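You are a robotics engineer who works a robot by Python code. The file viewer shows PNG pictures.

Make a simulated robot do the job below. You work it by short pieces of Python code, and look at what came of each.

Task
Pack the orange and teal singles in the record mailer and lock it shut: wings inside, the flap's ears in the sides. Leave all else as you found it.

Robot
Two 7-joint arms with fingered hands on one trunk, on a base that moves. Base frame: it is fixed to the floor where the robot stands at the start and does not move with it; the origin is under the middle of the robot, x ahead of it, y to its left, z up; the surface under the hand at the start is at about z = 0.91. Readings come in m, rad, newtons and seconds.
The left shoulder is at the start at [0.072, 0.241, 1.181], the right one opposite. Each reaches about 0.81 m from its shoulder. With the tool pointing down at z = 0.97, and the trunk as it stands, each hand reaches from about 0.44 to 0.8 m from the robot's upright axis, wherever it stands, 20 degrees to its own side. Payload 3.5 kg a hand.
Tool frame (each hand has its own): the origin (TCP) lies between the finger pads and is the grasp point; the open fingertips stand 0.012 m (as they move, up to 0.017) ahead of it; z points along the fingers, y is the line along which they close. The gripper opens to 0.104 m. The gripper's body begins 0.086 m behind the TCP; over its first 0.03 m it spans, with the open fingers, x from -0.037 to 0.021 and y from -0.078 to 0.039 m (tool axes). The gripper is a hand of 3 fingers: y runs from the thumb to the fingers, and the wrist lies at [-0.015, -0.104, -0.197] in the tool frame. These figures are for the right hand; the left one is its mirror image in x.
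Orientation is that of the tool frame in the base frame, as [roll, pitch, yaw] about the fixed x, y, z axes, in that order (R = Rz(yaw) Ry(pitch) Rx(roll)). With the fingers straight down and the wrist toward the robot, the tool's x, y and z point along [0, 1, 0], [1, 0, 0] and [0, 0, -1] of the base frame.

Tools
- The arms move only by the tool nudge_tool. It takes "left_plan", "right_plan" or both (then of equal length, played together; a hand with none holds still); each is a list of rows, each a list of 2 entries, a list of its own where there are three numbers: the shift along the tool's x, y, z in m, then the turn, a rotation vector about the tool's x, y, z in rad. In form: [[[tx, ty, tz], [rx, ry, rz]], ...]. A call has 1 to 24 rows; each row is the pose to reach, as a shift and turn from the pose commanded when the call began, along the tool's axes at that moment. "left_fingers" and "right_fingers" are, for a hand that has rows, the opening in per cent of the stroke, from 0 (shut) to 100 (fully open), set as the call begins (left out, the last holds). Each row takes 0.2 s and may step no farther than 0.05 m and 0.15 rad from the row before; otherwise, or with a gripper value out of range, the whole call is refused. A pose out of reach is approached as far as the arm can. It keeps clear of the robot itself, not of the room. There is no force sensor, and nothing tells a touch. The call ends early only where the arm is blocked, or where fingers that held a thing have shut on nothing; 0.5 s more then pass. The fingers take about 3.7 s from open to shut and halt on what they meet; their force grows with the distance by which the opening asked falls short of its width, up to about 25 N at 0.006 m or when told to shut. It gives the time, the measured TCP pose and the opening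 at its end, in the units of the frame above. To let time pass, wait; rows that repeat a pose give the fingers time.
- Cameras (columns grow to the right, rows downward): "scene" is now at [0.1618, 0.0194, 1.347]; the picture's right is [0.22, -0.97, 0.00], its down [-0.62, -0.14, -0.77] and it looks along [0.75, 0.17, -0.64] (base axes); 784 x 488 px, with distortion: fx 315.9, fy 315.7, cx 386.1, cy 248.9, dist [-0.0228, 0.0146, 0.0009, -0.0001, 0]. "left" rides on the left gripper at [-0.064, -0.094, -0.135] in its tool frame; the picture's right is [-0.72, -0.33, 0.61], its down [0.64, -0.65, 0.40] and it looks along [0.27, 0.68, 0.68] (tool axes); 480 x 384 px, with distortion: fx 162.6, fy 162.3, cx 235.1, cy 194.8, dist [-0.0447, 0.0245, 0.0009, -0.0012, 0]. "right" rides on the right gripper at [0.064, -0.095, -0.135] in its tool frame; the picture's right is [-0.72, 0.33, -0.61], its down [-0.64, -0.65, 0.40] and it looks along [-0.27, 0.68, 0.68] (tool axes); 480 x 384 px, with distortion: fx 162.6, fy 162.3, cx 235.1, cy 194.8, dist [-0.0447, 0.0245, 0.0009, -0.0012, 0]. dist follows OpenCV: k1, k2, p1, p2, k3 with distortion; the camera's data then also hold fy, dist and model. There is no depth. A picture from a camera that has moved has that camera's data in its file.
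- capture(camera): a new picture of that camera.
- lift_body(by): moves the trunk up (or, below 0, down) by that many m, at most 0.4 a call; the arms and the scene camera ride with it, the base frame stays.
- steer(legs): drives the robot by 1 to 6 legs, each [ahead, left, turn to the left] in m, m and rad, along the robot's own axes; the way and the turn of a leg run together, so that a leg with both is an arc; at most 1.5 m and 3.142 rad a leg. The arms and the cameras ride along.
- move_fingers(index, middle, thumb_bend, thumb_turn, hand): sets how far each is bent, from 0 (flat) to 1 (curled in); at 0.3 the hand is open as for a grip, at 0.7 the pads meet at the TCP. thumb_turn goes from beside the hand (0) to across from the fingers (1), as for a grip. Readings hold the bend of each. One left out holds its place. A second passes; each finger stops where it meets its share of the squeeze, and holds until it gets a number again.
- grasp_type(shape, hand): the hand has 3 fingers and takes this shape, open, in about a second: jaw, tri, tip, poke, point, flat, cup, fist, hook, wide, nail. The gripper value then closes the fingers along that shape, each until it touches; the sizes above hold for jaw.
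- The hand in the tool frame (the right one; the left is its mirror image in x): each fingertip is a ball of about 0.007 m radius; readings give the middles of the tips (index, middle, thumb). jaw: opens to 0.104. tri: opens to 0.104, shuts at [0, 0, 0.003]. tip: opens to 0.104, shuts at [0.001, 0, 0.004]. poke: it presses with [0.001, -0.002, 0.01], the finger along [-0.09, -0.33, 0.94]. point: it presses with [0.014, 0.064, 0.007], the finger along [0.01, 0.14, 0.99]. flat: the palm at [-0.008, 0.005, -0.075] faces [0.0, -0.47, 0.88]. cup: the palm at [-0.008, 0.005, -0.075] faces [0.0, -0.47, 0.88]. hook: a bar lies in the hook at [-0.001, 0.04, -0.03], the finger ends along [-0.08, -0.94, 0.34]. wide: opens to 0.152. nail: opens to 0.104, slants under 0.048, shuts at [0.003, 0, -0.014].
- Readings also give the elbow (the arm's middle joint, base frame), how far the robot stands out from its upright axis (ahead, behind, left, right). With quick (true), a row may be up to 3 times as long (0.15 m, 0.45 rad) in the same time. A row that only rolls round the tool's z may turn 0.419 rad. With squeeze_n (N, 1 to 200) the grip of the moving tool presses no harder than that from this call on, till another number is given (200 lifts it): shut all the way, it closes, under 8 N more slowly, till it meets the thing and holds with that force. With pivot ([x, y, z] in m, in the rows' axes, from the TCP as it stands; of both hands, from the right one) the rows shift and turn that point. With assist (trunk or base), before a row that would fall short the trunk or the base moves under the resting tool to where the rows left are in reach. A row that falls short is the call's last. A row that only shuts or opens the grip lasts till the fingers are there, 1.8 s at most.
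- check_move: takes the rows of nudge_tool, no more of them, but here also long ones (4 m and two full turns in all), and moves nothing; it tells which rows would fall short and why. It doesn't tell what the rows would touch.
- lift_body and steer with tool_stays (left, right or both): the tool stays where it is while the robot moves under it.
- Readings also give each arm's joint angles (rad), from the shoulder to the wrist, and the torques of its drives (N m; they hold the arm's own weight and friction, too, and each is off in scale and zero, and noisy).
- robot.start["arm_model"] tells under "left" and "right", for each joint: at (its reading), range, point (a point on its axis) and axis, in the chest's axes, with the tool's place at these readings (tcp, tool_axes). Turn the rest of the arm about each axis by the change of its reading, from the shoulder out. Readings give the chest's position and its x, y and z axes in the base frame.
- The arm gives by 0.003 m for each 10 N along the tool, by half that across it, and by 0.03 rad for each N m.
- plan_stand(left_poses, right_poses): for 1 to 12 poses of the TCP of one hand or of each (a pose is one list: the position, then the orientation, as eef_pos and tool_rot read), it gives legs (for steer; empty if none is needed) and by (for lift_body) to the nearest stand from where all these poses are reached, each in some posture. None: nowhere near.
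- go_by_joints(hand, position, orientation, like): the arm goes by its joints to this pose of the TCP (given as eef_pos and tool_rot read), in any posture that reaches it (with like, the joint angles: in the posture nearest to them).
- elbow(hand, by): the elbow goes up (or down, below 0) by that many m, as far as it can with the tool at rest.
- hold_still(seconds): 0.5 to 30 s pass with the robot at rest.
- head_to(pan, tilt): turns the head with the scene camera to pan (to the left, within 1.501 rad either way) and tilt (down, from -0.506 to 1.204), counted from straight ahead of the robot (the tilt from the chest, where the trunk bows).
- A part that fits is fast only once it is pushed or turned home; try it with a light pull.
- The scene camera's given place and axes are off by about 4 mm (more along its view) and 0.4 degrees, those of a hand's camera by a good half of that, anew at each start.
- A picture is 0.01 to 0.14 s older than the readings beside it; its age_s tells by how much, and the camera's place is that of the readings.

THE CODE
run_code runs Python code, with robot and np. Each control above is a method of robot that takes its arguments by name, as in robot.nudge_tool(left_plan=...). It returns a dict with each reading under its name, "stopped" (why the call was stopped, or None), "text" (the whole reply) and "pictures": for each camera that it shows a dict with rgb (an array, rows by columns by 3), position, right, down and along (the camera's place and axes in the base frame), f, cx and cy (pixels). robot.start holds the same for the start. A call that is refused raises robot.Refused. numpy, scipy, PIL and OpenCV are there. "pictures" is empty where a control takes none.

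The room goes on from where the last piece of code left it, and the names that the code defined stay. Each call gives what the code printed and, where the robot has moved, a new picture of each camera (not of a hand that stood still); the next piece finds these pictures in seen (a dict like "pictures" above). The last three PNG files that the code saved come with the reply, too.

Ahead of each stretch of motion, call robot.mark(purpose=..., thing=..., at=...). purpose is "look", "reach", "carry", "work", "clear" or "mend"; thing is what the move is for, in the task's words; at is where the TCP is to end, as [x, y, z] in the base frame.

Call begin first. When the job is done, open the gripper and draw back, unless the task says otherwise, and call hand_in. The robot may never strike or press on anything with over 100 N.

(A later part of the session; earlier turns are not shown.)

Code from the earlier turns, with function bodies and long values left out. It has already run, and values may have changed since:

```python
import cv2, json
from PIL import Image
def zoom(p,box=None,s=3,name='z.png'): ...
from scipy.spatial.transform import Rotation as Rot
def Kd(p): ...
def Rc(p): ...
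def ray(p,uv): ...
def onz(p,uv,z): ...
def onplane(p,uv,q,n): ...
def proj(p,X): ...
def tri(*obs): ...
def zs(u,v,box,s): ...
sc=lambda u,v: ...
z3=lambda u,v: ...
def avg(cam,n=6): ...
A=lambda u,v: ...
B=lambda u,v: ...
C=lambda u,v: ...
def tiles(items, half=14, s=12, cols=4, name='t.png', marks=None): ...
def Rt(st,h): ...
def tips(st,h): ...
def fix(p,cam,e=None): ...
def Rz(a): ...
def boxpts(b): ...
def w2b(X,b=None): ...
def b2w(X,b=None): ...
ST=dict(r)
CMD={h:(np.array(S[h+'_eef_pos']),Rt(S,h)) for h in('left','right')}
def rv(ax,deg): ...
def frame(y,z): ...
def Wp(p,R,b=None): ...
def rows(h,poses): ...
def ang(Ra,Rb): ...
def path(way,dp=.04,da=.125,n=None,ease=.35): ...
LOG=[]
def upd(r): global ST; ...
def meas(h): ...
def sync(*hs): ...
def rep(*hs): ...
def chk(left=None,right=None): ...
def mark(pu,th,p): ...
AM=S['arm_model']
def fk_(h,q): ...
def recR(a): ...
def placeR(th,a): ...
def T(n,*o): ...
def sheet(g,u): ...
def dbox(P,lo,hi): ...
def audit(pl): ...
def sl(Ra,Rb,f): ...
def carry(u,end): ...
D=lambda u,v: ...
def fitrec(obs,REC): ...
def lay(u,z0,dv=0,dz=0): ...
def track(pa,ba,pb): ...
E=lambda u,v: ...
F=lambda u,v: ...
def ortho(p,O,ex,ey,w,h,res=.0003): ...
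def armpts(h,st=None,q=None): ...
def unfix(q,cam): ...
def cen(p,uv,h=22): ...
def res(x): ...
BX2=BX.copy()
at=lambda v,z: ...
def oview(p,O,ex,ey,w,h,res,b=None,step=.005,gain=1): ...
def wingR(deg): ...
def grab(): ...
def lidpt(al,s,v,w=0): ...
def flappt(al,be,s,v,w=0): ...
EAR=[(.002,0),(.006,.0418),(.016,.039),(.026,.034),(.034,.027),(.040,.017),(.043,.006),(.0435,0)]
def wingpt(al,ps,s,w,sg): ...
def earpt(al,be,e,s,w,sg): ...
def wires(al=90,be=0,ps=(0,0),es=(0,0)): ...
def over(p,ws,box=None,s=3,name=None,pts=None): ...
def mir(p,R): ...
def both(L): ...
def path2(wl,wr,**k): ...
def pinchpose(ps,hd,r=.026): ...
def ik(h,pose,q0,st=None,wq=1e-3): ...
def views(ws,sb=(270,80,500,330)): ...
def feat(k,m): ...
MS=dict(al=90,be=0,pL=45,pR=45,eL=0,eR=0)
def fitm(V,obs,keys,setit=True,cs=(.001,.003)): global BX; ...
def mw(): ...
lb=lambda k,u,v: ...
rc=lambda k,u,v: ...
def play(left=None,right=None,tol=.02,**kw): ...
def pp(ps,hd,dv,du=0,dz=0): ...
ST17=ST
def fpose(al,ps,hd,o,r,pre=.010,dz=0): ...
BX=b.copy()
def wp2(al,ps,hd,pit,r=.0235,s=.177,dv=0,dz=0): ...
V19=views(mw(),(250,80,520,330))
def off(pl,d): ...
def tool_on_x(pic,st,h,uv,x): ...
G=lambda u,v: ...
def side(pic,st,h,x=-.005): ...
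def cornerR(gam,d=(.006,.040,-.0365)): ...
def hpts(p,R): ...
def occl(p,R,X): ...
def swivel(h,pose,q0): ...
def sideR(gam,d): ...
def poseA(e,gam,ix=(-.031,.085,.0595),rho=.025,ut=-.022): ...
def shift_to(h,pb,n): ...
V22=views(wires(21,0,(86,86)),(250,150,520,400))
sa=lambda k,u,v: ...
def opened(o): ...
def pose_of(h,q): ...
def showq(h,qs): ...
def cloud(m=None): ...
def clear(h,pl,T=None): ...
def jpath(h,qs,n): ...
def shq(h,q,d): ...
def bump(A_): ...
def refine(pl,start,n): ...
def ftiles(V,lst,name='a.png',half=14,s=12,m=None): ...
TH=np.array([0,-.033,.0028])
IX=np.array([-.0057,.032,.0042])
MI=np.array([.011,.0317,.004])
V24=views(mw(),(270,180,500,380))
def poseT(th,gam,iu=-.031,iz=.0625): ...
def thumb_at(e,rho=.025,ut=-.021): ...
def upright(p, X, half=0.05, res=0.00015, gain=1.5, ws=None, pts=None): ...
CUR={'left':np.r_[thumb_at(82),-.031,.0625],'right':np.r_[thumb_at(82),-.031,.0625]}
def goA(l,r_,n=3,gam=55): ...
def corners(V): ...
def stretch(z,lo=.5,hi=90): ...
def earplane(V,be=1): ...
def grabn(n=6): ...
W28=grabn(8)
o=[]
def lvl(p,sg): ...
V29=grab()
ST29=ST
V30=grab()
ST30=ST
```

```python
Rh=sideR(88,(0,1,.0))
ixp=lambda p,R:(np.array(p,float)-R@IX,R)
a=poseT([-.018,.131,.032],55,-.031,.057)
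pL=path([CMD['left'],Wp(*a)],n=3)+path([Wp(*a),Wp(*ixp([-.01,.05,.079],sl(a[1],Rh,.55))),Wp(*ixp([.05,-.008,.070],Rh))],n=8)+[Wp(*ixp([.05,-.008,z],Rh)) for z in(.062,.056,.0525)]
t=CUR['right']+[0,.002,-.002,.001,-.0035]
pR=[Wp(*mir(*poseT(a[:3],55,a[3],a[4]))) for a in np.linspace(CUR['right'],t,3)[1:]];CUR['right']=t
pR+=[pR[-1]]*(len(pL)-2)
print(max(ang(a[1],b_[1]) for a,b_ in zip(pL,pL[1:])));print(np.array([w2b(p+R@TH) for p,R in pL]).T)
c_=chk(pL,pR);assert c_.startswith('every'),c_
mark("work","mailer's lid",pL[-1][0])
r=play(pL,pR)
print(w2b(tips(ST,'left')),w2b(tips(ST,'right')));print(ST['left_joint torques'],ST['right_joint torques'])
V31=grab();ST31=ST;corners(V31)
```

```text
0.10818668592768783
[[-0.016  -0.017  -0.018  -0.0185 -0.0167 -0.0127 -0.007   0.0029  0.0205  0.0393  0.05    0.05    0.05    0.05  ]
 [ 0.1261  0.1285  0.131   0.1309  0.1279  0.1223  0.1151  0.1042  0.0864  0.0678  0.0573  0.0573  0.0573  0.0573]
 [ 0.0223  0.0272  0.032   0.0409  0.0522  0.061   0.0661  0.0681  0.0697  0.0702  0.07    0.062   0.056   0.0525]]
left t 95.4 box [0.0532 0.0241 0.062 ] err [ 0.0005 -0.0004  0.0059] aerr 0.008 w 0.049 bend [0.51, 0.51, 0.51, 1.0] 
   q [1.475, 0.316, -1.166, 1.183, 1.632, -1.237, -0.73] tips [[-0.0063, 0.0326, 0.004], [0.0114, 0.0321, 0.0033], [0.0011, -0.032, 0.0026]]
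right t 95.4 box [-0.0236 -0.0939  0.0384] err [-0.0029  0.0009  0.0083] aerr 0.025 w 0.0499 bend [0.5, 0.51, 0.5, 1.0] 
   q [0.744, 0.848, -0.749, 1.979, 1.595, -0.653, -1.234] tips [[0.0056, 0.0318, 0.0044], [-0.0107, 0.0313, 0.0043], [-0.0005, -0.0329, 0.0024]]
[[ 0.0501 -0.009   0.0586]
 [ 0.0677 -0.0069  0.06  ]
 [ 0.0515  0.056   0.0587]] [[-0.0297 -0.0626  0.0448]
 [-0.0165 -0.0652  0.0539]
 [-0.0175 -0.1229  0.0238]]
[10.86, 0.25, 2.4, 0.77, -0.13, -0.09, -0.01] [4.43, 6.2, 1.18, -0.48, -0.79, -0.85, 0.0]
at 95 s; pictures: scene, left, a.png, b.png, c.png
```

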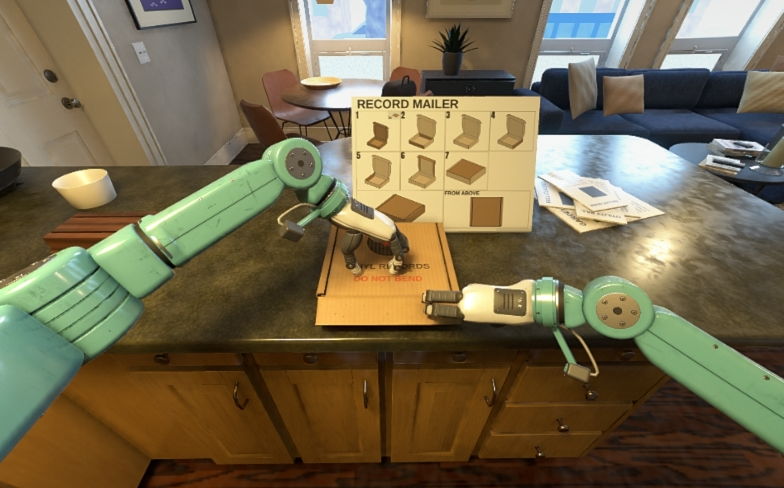

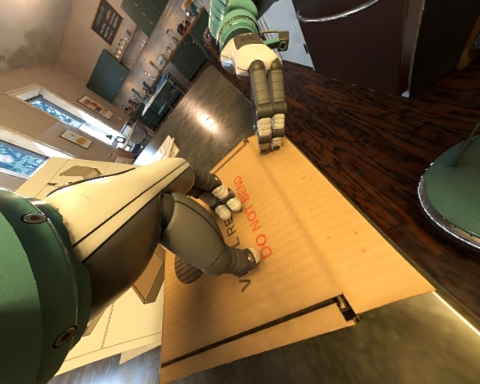

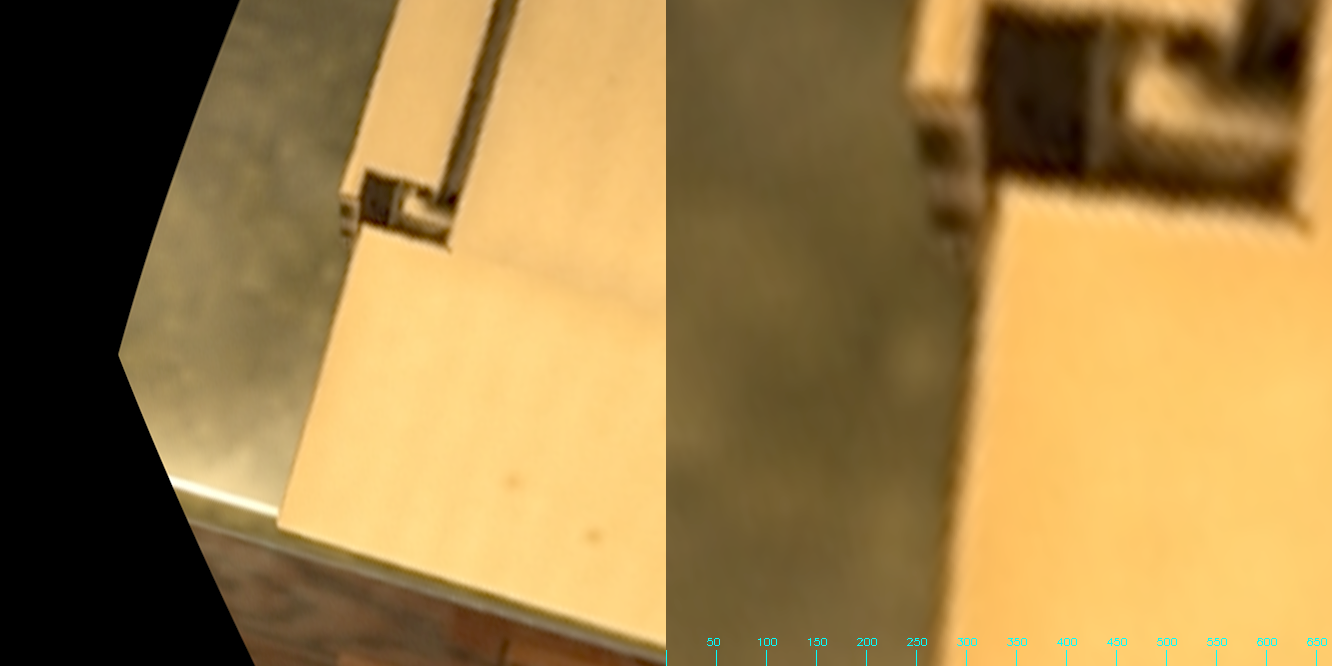

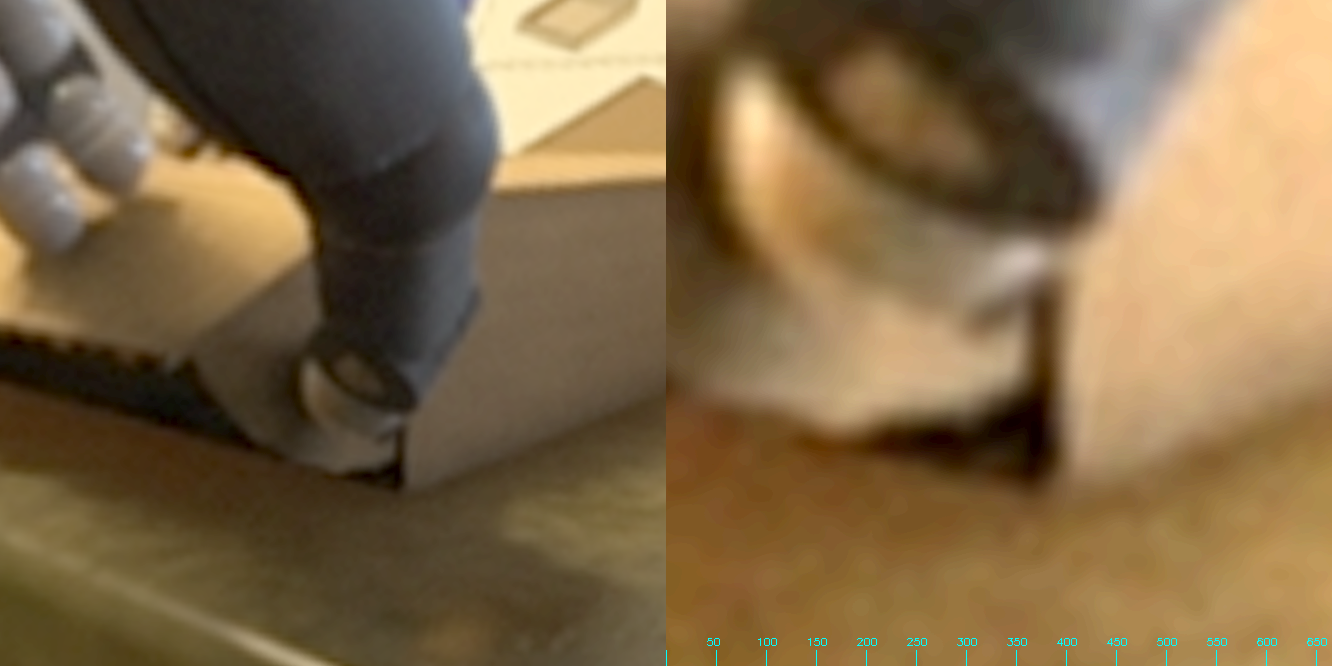

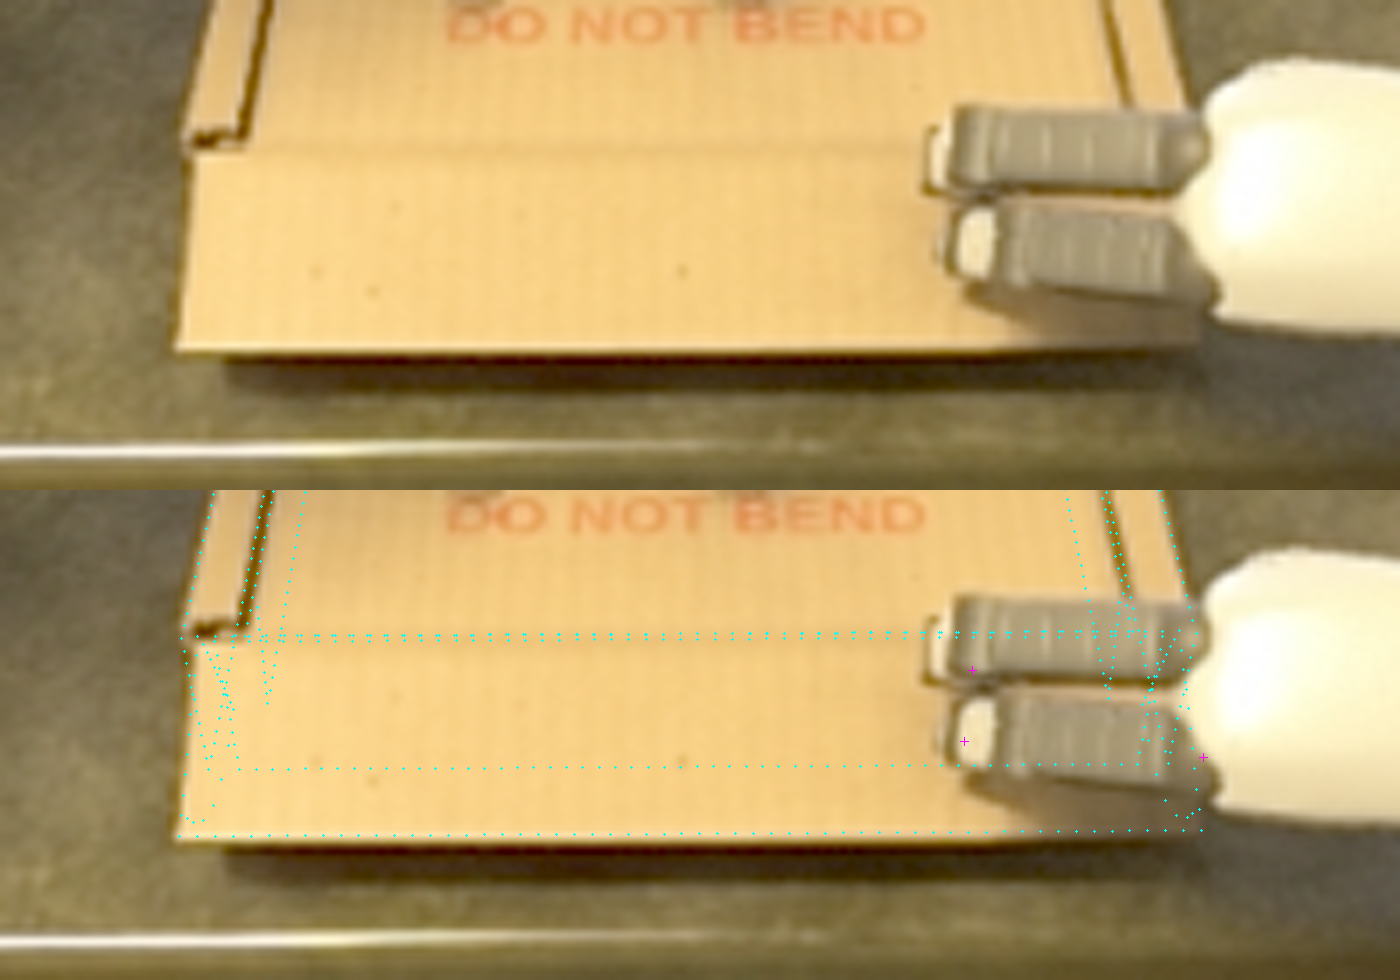

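```python
def onflap(be,s,v,pen):
    a=np.radians(be);n=.0095-pen;return np.array([-.002-s*np.cos(a)-n*np.sin(a),v,.049-s*np.sin(a)+n*np.cos(a)])
R0_=poseT(CUR['right'][:3],55,*CUR['right'][3:]);ix0=R0_[0]+R0_[1]@IX;print(ix0,onflap(27,.029,.063,.009))
Rp=sideR(38,(-.012,.064,.009))
pl=[]
for i,f in enumerate(np.linspace(0,1,8)[1:]):
    R=sl(R0_[1],Rp,f);pl.append(ixp(ix0+(onflap(40,.038,.061,.008)-ix0)*f,R))
print(np.array([p+R@TH for p,R in pl]).T)
pR=[Wp(*mir(*a)) for a in pl]
pL=[Wp(*ixp([.05,-.008,z],Rh)) for z in np.linspace(.0525,.047,8)[1:]]
rest=[Wp(*mir(*ixp(onflap(be,.0375,.061,.008),sideR(38-6*(be-40)/50,(-.012,.064,.009))))) for be in(47,55,63,71,79,86,90)]
c_=chk(pL+[pL[-1]]*7,pR+rest);assert c_.startswith('every'),c_
print(clear('right',pR+rest)[:,1])
mark("work","mailer's flap",rest[-1][0])
play(pL,pR)
r=upd(robot.move_fingers(middle=.95,hand='right'));rep('right')
print(w2b(tips(ST,'left')),w2b(tips(ST,'right')));print(ST['left_joint torques'],ST['right_joint torques'],w2b(armpts('right'))[3:6])
MS.update(be=40)
V32=views(mw(),(270,180,500,380));ST32=ST
```

```text
[-0.027   0.0632  0.036 ] [-0.0281  0.063   0.0363]
[[-0.0185 -0.0223 -0.0263 -0.0305 -0.0349 -0.0394 -0.044 ]
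 [ 0.1255  0.1265  0.1271  0.1271  0.1267  0.1259  0.1245]
 [ 0.0185  0.0214  0.0243  0.0271  0.0298  0.0323  0.0347]]
[0.011  0.0136 0.0162 0.0186 0.0203 0.0191 0.0178 0.0147 0.0112 0.0084 0.0061 0.0046 0.0038 0.0036]
left t 97.3 box [0.0525 0.0232 0.061 ] err [-0.0003 -0.0013  0.0104] aerr 0.013 w 0.0495 bend [0.51, 0.51, 0.51, 1.0] 
   q [1.477, 0.312, -1.168, 1.182, 1.627, -1.239, -0.73] tips [[-0.0063, 0.0326, 0.004], [0.0114, 0.0321, 0.0033], [0.0004, -0.0327, 0.0033]]
right t 97.3 box [-0.0412 -0.0908  0.039 ] err [-0.0022  0.001   0.0045] aerr 0.016 w 0.0483 bend [0.54, 0.51, 0.51, 1.0] 
   q [0.705, 0.614, -0.887, 2.36, 0.246, -1.243, -0.473] tips [[0.0063, 0.0277, 0.0047], [-0.0107, 0.0313, 0.0043], [-0.0005, -0.0329, 0.0024]]
right t 98.7 box [-0.0407 -0.0924  0.0395] err [-0.0017 -0.0005  0.005 ] aerr 0.014 w 0.0472 bend [0.53, 0.82, 0.55, 1.0] 
   q [0.703, 0.616, -0.888, 2.356, 0.244, -1.241, -0.473] tips [[0.0055, 0.0293, 0.0034], [-0.01, -0.0119, -0.02], [-0.0005, -0.0329, 0.0024]]
[[ 0.0499 -0.0091  0.0588]
 [ 0.0674 -0.007   0.0602]
 [ 0.0503  0.0576  0.0594]] [[-0.0349 -0.0639  0.0319]
 [-0.0531 -0.1009  0.0599]
 [-0.0457 -0.125   0.0399]]
[5.11, 1.36, -0.32, -0.09, -0.11, -0.96, 0.01] [6.42, 2.95, 1.99, 1.11, -0.15, 0.04, 0.13] [[-0.3023 -0.3952  0.0612]
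 [-0.2561 -0.3179  0.087 ]
 [-0.2098 -0.1561  0.1735]]
at 99 s; pictures: scene, right, a.png, b.png, c.png
```

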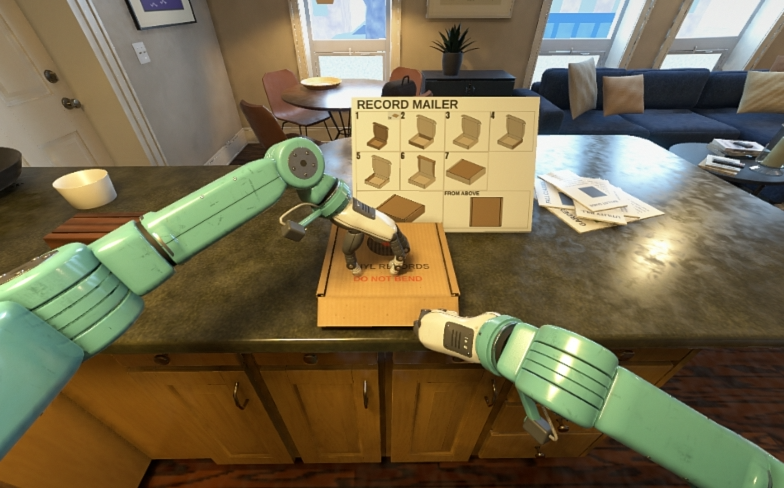

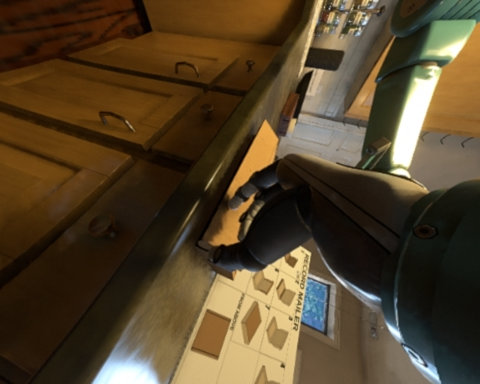

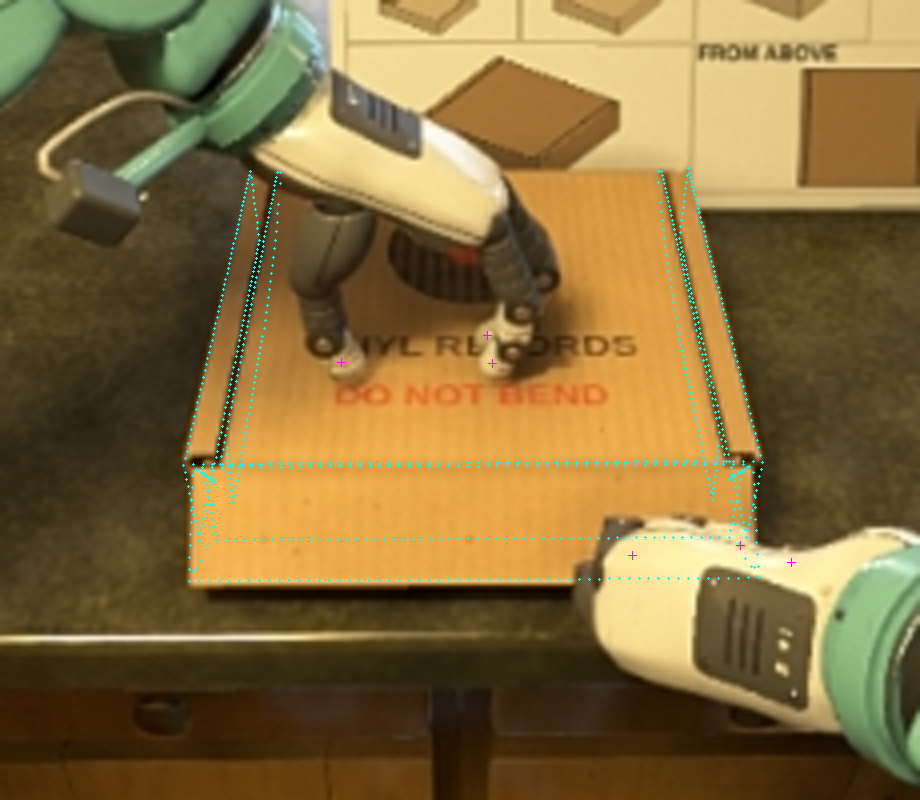

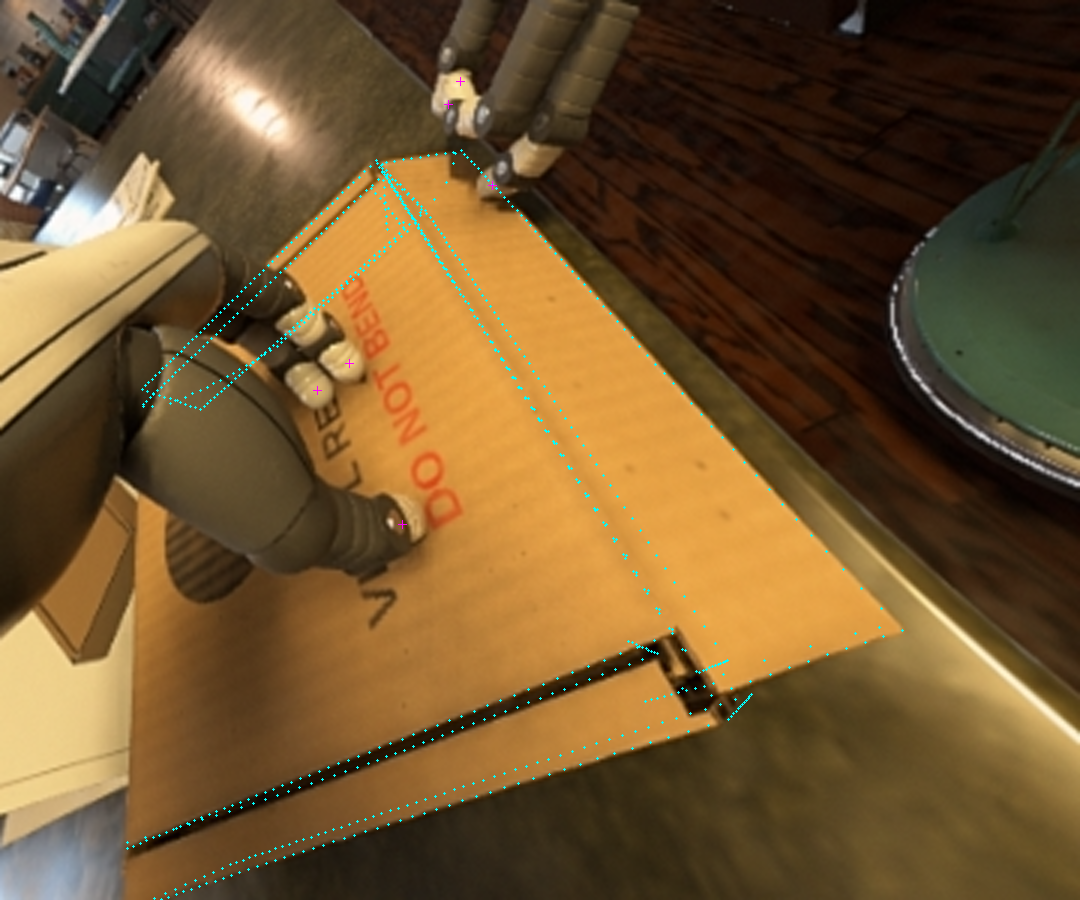

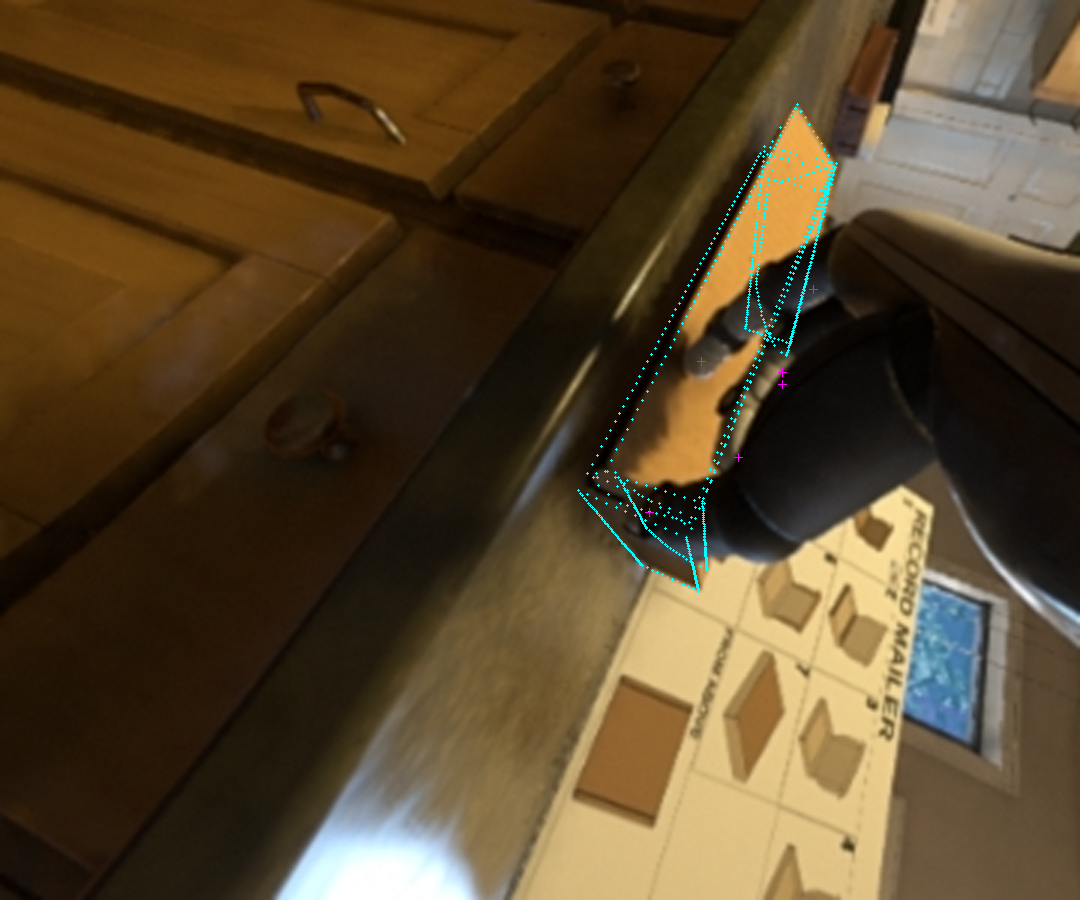

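```python
mark("work","mailer's flap",rest[-1][0])
r=play(right=rest)
print(w2b(tips(ST,'left')),w2b(tips(ST,'right')));print(ST['left_joint torques'],ST['right_joint torques'],w2b(armpts('right'))[3:6])
print([l for l in ST['text'].split('\n') if not l.startswith(('left','right','chest'))])
MS.update(be=90)
V33=views(mw(),(270,180,500,380));ST33=ST
```

```text
right t 100.6 box [-0.0175 -0.0906  0.025 ] err [-0.0067  0.0011  0.0049] aerr 0.014 w 0.0455 bend [0.55, 0.95, 0.52, 1.0] 
   q [0.668, 0.621, -0.916, 2.258, 0.131, -1.068, -0.511] tips [[0.0061, 0.0269, 0.0025], [-0.0089, -0.0124, -0.0491], [-0.0005, -0.0329, 0.0024]]
[[ 0.0506 -0.0082  0.0577]
 [ 0.0682 -0.0062  0.0592]
 [ 0.0522  0.0595  0.0586]] [[-0.013  -0.0644  0.0175]
 [-0.0569 -0.0938  0.0579]
 [-0.0219 -0.1233  0.0255]]
[5.04, 0.13, -0.35, 0.81, 0.37, -0.78, 0.17] [7.3, 3.77, 3.08, -0.73, -0.74, -0.27, 0.05] [[-0.3096 -0.3955  0.0535]
 [-0.2573 -0.3195  0.0694]
 [-0.1944 -0.1556  0.1401]]
['clock: 100.6', 'trunk travel left (down, up): [-0.277, 0.477]', 'robot x, y, heading: [-0.0302, -0.1077, 0.354]', 'stands out: [0.63, 0.24, 0.384, 0.471]', 'head pan, tilt: [-0.002, 0.679]']
at 101 s; pictures: scene, right, a.png, b.png, c.png
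```

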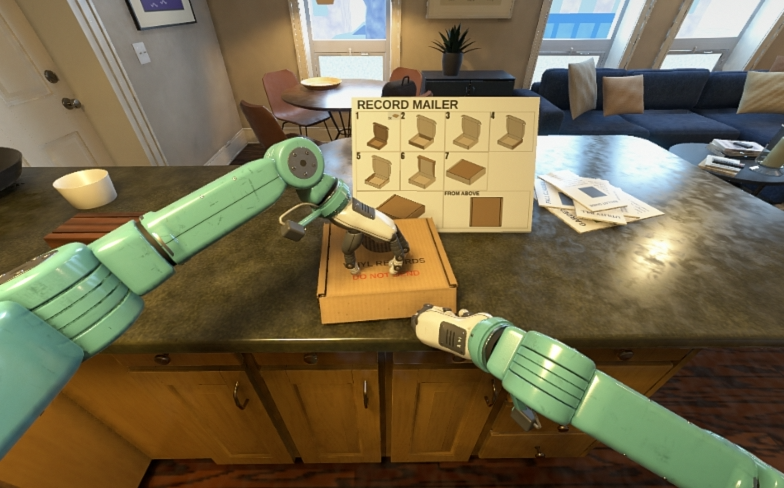

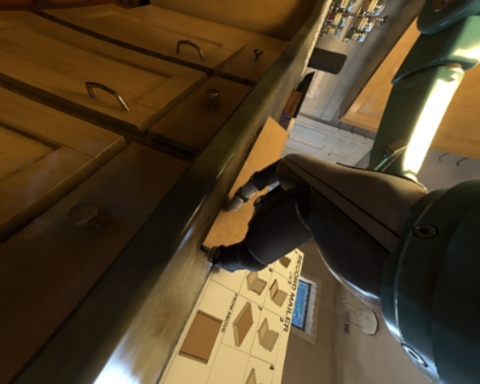

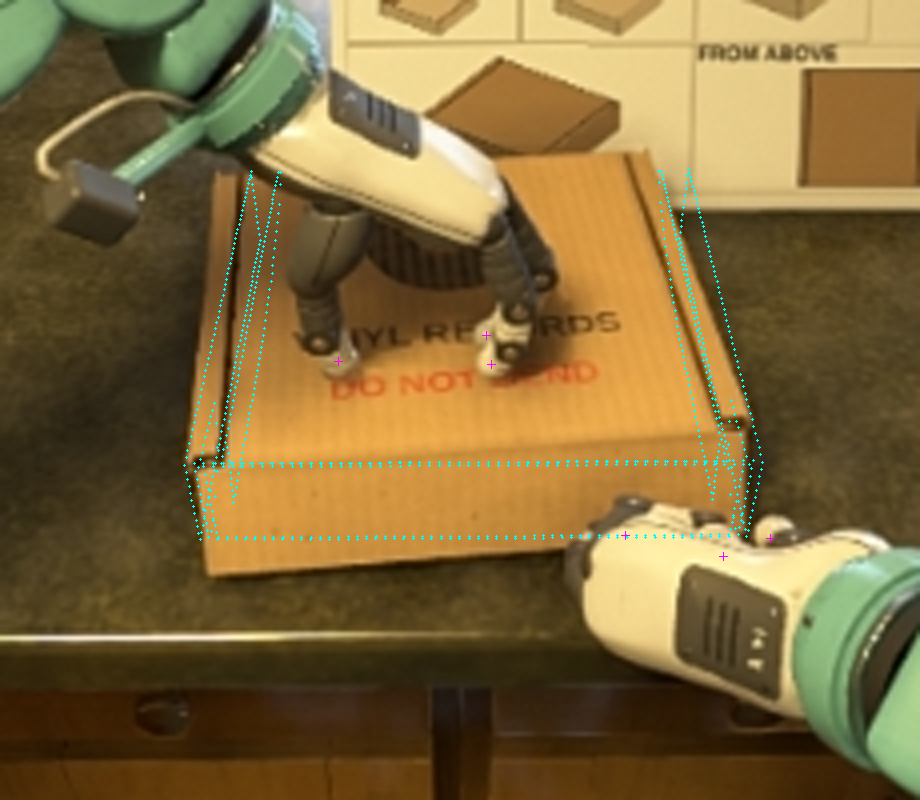

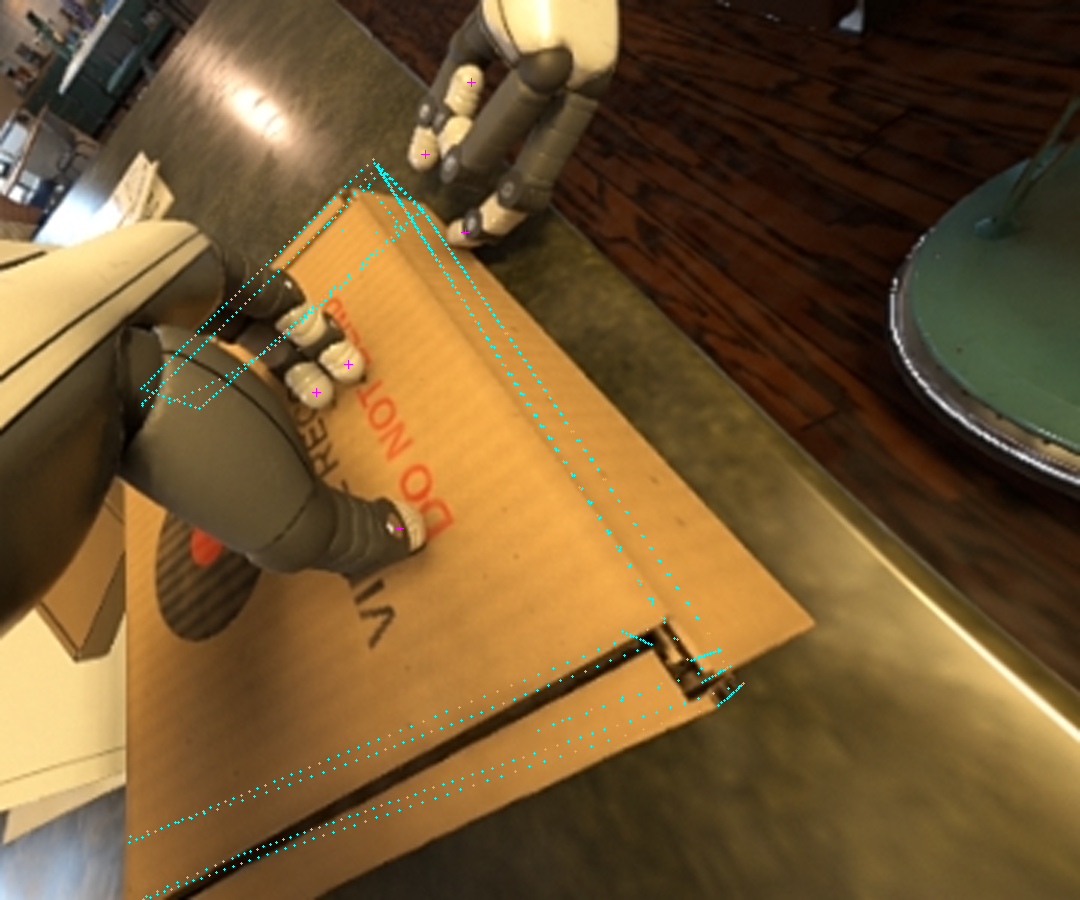

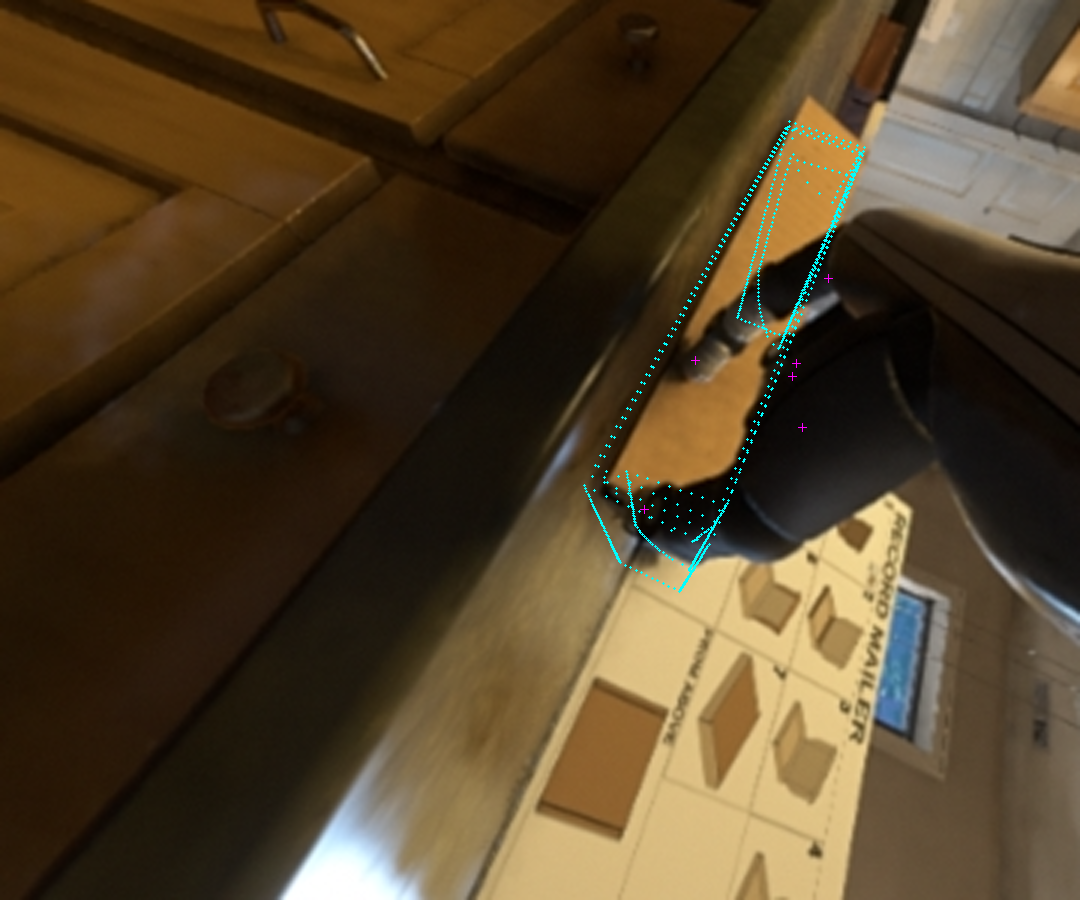

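```python
BX3=BX.copy()
sa=lambda k,u,v:('scene',k,zs(u,v,(270,180),4))
MS.update(be=62,al=0)
b,m=fitm(V33,[sa('btL',216,171),sa('btR',647,148),sa('ftL',187,465),sa('ftR',753,424),sa('flapL',209,577),lb('ftL',717,710),lb('flapL',815,627),lb('ftR',352,186),rc('flapL',808,95)],['be'],setit=False)
print('back right corner',w2b(b2w([.2182,-.1208,0],b),BX3),'card foot',w2b(onz(V33['scene'],zs(740,211,(270,180),4),BX[3]),BX3),w2b(onz(V33['scene'],zs(900,210,(270,180),4),BX[3]),BX3))
def flow(pa,pb,pts):
    ga,gb=[cv2.cvtColor(np.asarray(q['rgb']).astype(np.uint8),cv2.COLOR_RGB2GRAY) for q in(pa,pb)];p=np.array(pts,np.float32)[:,None]
    return (cv2.calcOpticalFlowPyrLK(ga,gb,p,None,winSize=(21,21),maxLevel=2)[0]-p)[:,0].round(2)
print('card shift px',flow(V22['scene'],V33['scene'],[(487,212),(512,130),(450,103)]).tolist(),'papers',flow(V22['scene'],V33['scene'],[(590,190)]).tolist())
def kin(h,st):
    C_=np.array(st['chest axes']).T;m=AM[h];q=st[h+'_joint angles'];R=np.eye(3);Rs=[];ax=[]
    for i in range(7):
        a=np.array(m['axis'][i]);ax.append(C_@R@a);R=R@Rot.from_rotvec(a*(q[i]-m['at'][i])).as_matrix();Rs.append(C_@R)
    Y=np.zeros((7,28));Y[:,21:]=np.eye(7)*2
    for j in range(7):
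        for l in range(j,7): Y[j,3*l:3*l+3]=np.cross([0,0,9.81],ax[j])@Rs[l]
    return Y,np.array(ax)
GW=1/np.array([.6,.6,.5,.5,.15,.15,.08]);GM={}
for h in('left','right'):
    fr=[l for l in LOG if l['clock']<28 or 30<l['clock']<37 or 45<l['clock']<55 or 63<l['clock']<68.5 or 74<l['clock']<82 or 86<l['clock']<88.6]
    Y=np.vstack([kin(h,l)[0]*GW[:,None] for l in fr]);t=np.concatenate([np.array(l[h+'_joint torques'])*GW for l in fr])
    GM[h]=np.linalg.solve(Y.T@Y+2*np.eye(28),Y.T@t);print(h,'rms',np.sqrt(np.mean((Y@GM[h]-t)**2)))
def force(h,st,X=None):
    Y,ax=kin(h,st);P=armpts(h,st);X=np.array(st[h+'_eef_pos']) if X is None else X
    J=np.cross(ax,X-P[:7]);return np.linalg.lstsq(J*GW[:,None],(np.array(st[h+'_joint torques'])-Y@GM[h])*GW,rcond=None)[0]@Rz(BX[2])
for n,st in(('17',ST17),('29',ST29),('30',ST30),('31',ST31),('32',ST32),('33',ST33)): print(n,force('left',st).round(1),force('right',st,tips(st,'right')[0]).round(1))
```

```text
res [ 0.3  0.2  0.5  0.1 -0.3 -0.1 -0.2  0.3 -1.2 -1.5  0.1 -0.9  0.2  0.3 -2.3  0.7  0.   0. ]
cams [ 0.     -0.0007  0.0005 -0.0005 -0.001  -0.0021  0.      0.      0.     -0.      0.      0.    ]
shift [ 0.0106 -0.0002  0.    ] yaw 5.0 {'al': 0.0, 'be': 59.2, 'pL': 86.0, 'pR': 86.0, 'eL': 90.0, 'eR': 90.0}
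back right corner [ 0.2385 -0.1015  0.    ] card foot [ 0.2445 -0.1606  0.    ] [ 0.2449 -0.256   0.    ]
card shift px [[-0.7799999713897705, 0.5199999809265137], [-0.5099999904632568, 0.6499999761581421], [-0.3400000035762787, 0.8600000143051147]] papers [[-0.6299999952316284, 0.41999998688697815]]
left rms 0.5491310712726695
right rms 0.5044694018552895
17 [  1.4 -13.6   0. ] [-1.1 15.  -3.2]
29 [ 1.5 -0.7 -5.3] [-0.2  0.4 -3.6]
30 [ 4.4 -2.4 -9.4] [ 3.8  2.3 -7.5]
31 [-0.4 -0.2 -7.7] [ 1.3 -2.3 -9.8]
32 [ -2.8  -0.3 -16.1] [ 2.7  0.5 -5.4]
33 [ -4.   -2.6 -15.8] [ 9.3  0.6 -7.5]
at 101 s; pictures: none, as the robot has not moved
```

```python
import inspect
print(BX, b, m, MS)
V=grab()
print(V.keys())
```

```text
[0.4627 0.0786 0.3607 0.9114 0.1208 0.2182 0.0482 0.1086 0.004 ] [0.4727 0.0822 0.448  0.9114 0.1208 0.2182 0.0482 0.1086 0.004 ] {'al': 0, 'be': np.float64(59.234916197267005), 'pL': 86, 'pR': 86, 'eL': 90, 'eR': 90} {'al': 0, 'be': 62, 'pL': 86, 'pR': 86, 'eL': 90, 'eR': 90}
dict_keys(['scene', 'left', 'right'])
at 101 s; pictures: none, as the robot has not moved
```

```python
BX3=BX.copy()
BX4=b.copy()
BX=BX4; MS['be']=59.
V=views(mw(),(270,180,500,380))
V30=V
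for h in('left','right'):
    print(h,w2b(tips(ST,h)),force(h,ST,tips(ST,h)[0]))
    print(w2b(armpts(h)))
rep()
print(TH,IX,MI)
```

```text
left [[ 0.0392 -0.0115  0.0577]
 [ 0.0568 -0.011   0.0592]
 [ 0.0467  0.0558  0.0586]] [ -3.9046  -3.6437 -14.7457]
[[-0.445   0.2159  0.2687]
 [-0.4389  0.2826  0.2687]
 [-0.3527  0.3026  0.2495]
 [-0.1437  0.3228  0.2134]
 [-0.0658  0.2716  0.2213]
 [ 0.0531  0.1287  0.2571]
 [ 0.0551  0.095   0.2136]
 [ 0.0469  0.0218  0.0607]]
right [[-0.0291 -0.0619  0.0175]
 [-0.0754 -0.0874  0.0579]
 [-0.0431 -0.1198  0.0255]] [ 9.336  -0.2245 -7.5486]
[[-0.4768 -0.1296  0.2686]
 [-0.483  -0.1963  0.2686]
 [-0.4512 -0.2521  0.2049]
 [-0.3535 -0.3659  0.0535]
 [-0.2947 -0.2948  0.0694]
 [-0.2178 -0.1369  0.1401]
 [-0.1723 -0.1168  0.1166]
 [-0.0334 -0.0874  0.0235]]
left t 100.6 box [0.0454 0.0212 0.0615] err [0.0012 0.0003 0.0109] aerr 0.017 w 0.0517 bend [0.51, 0.51, 0.49, 1.0] 
   q [1.491, 0.312, -1.194, 1.169, 1.646, -1.229, -0.742] tips [[-0.0063, 0.0326, 0.004], [0.0114, 0.0321, 0.0033], [0.0011, -0.0347, 0.0026]]
right t 100.6 box [-0.0359 -0.0877  0.025 ] err [-0.0065  0.0017  0.0049] aerr 0.014 w 0.0455 bend [0.55, 0.95, 0.52, 1.0] 
   q [0.668, 0.621, -0.916, 2.258, 0.131, -1.068, -0.511] tips [[0.0061, 0.0269, 0.0025], [-0.0089, -0.0124, -0.0491], [-0.0005, -0.0329, 0.0024]]
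[ 0.     -0.033   0.0028] [-0.0057  0.032   0.0042] [0.011  0.0317 0.004 ]
at 101 s; pictures: a.png, b.png, c.png
```

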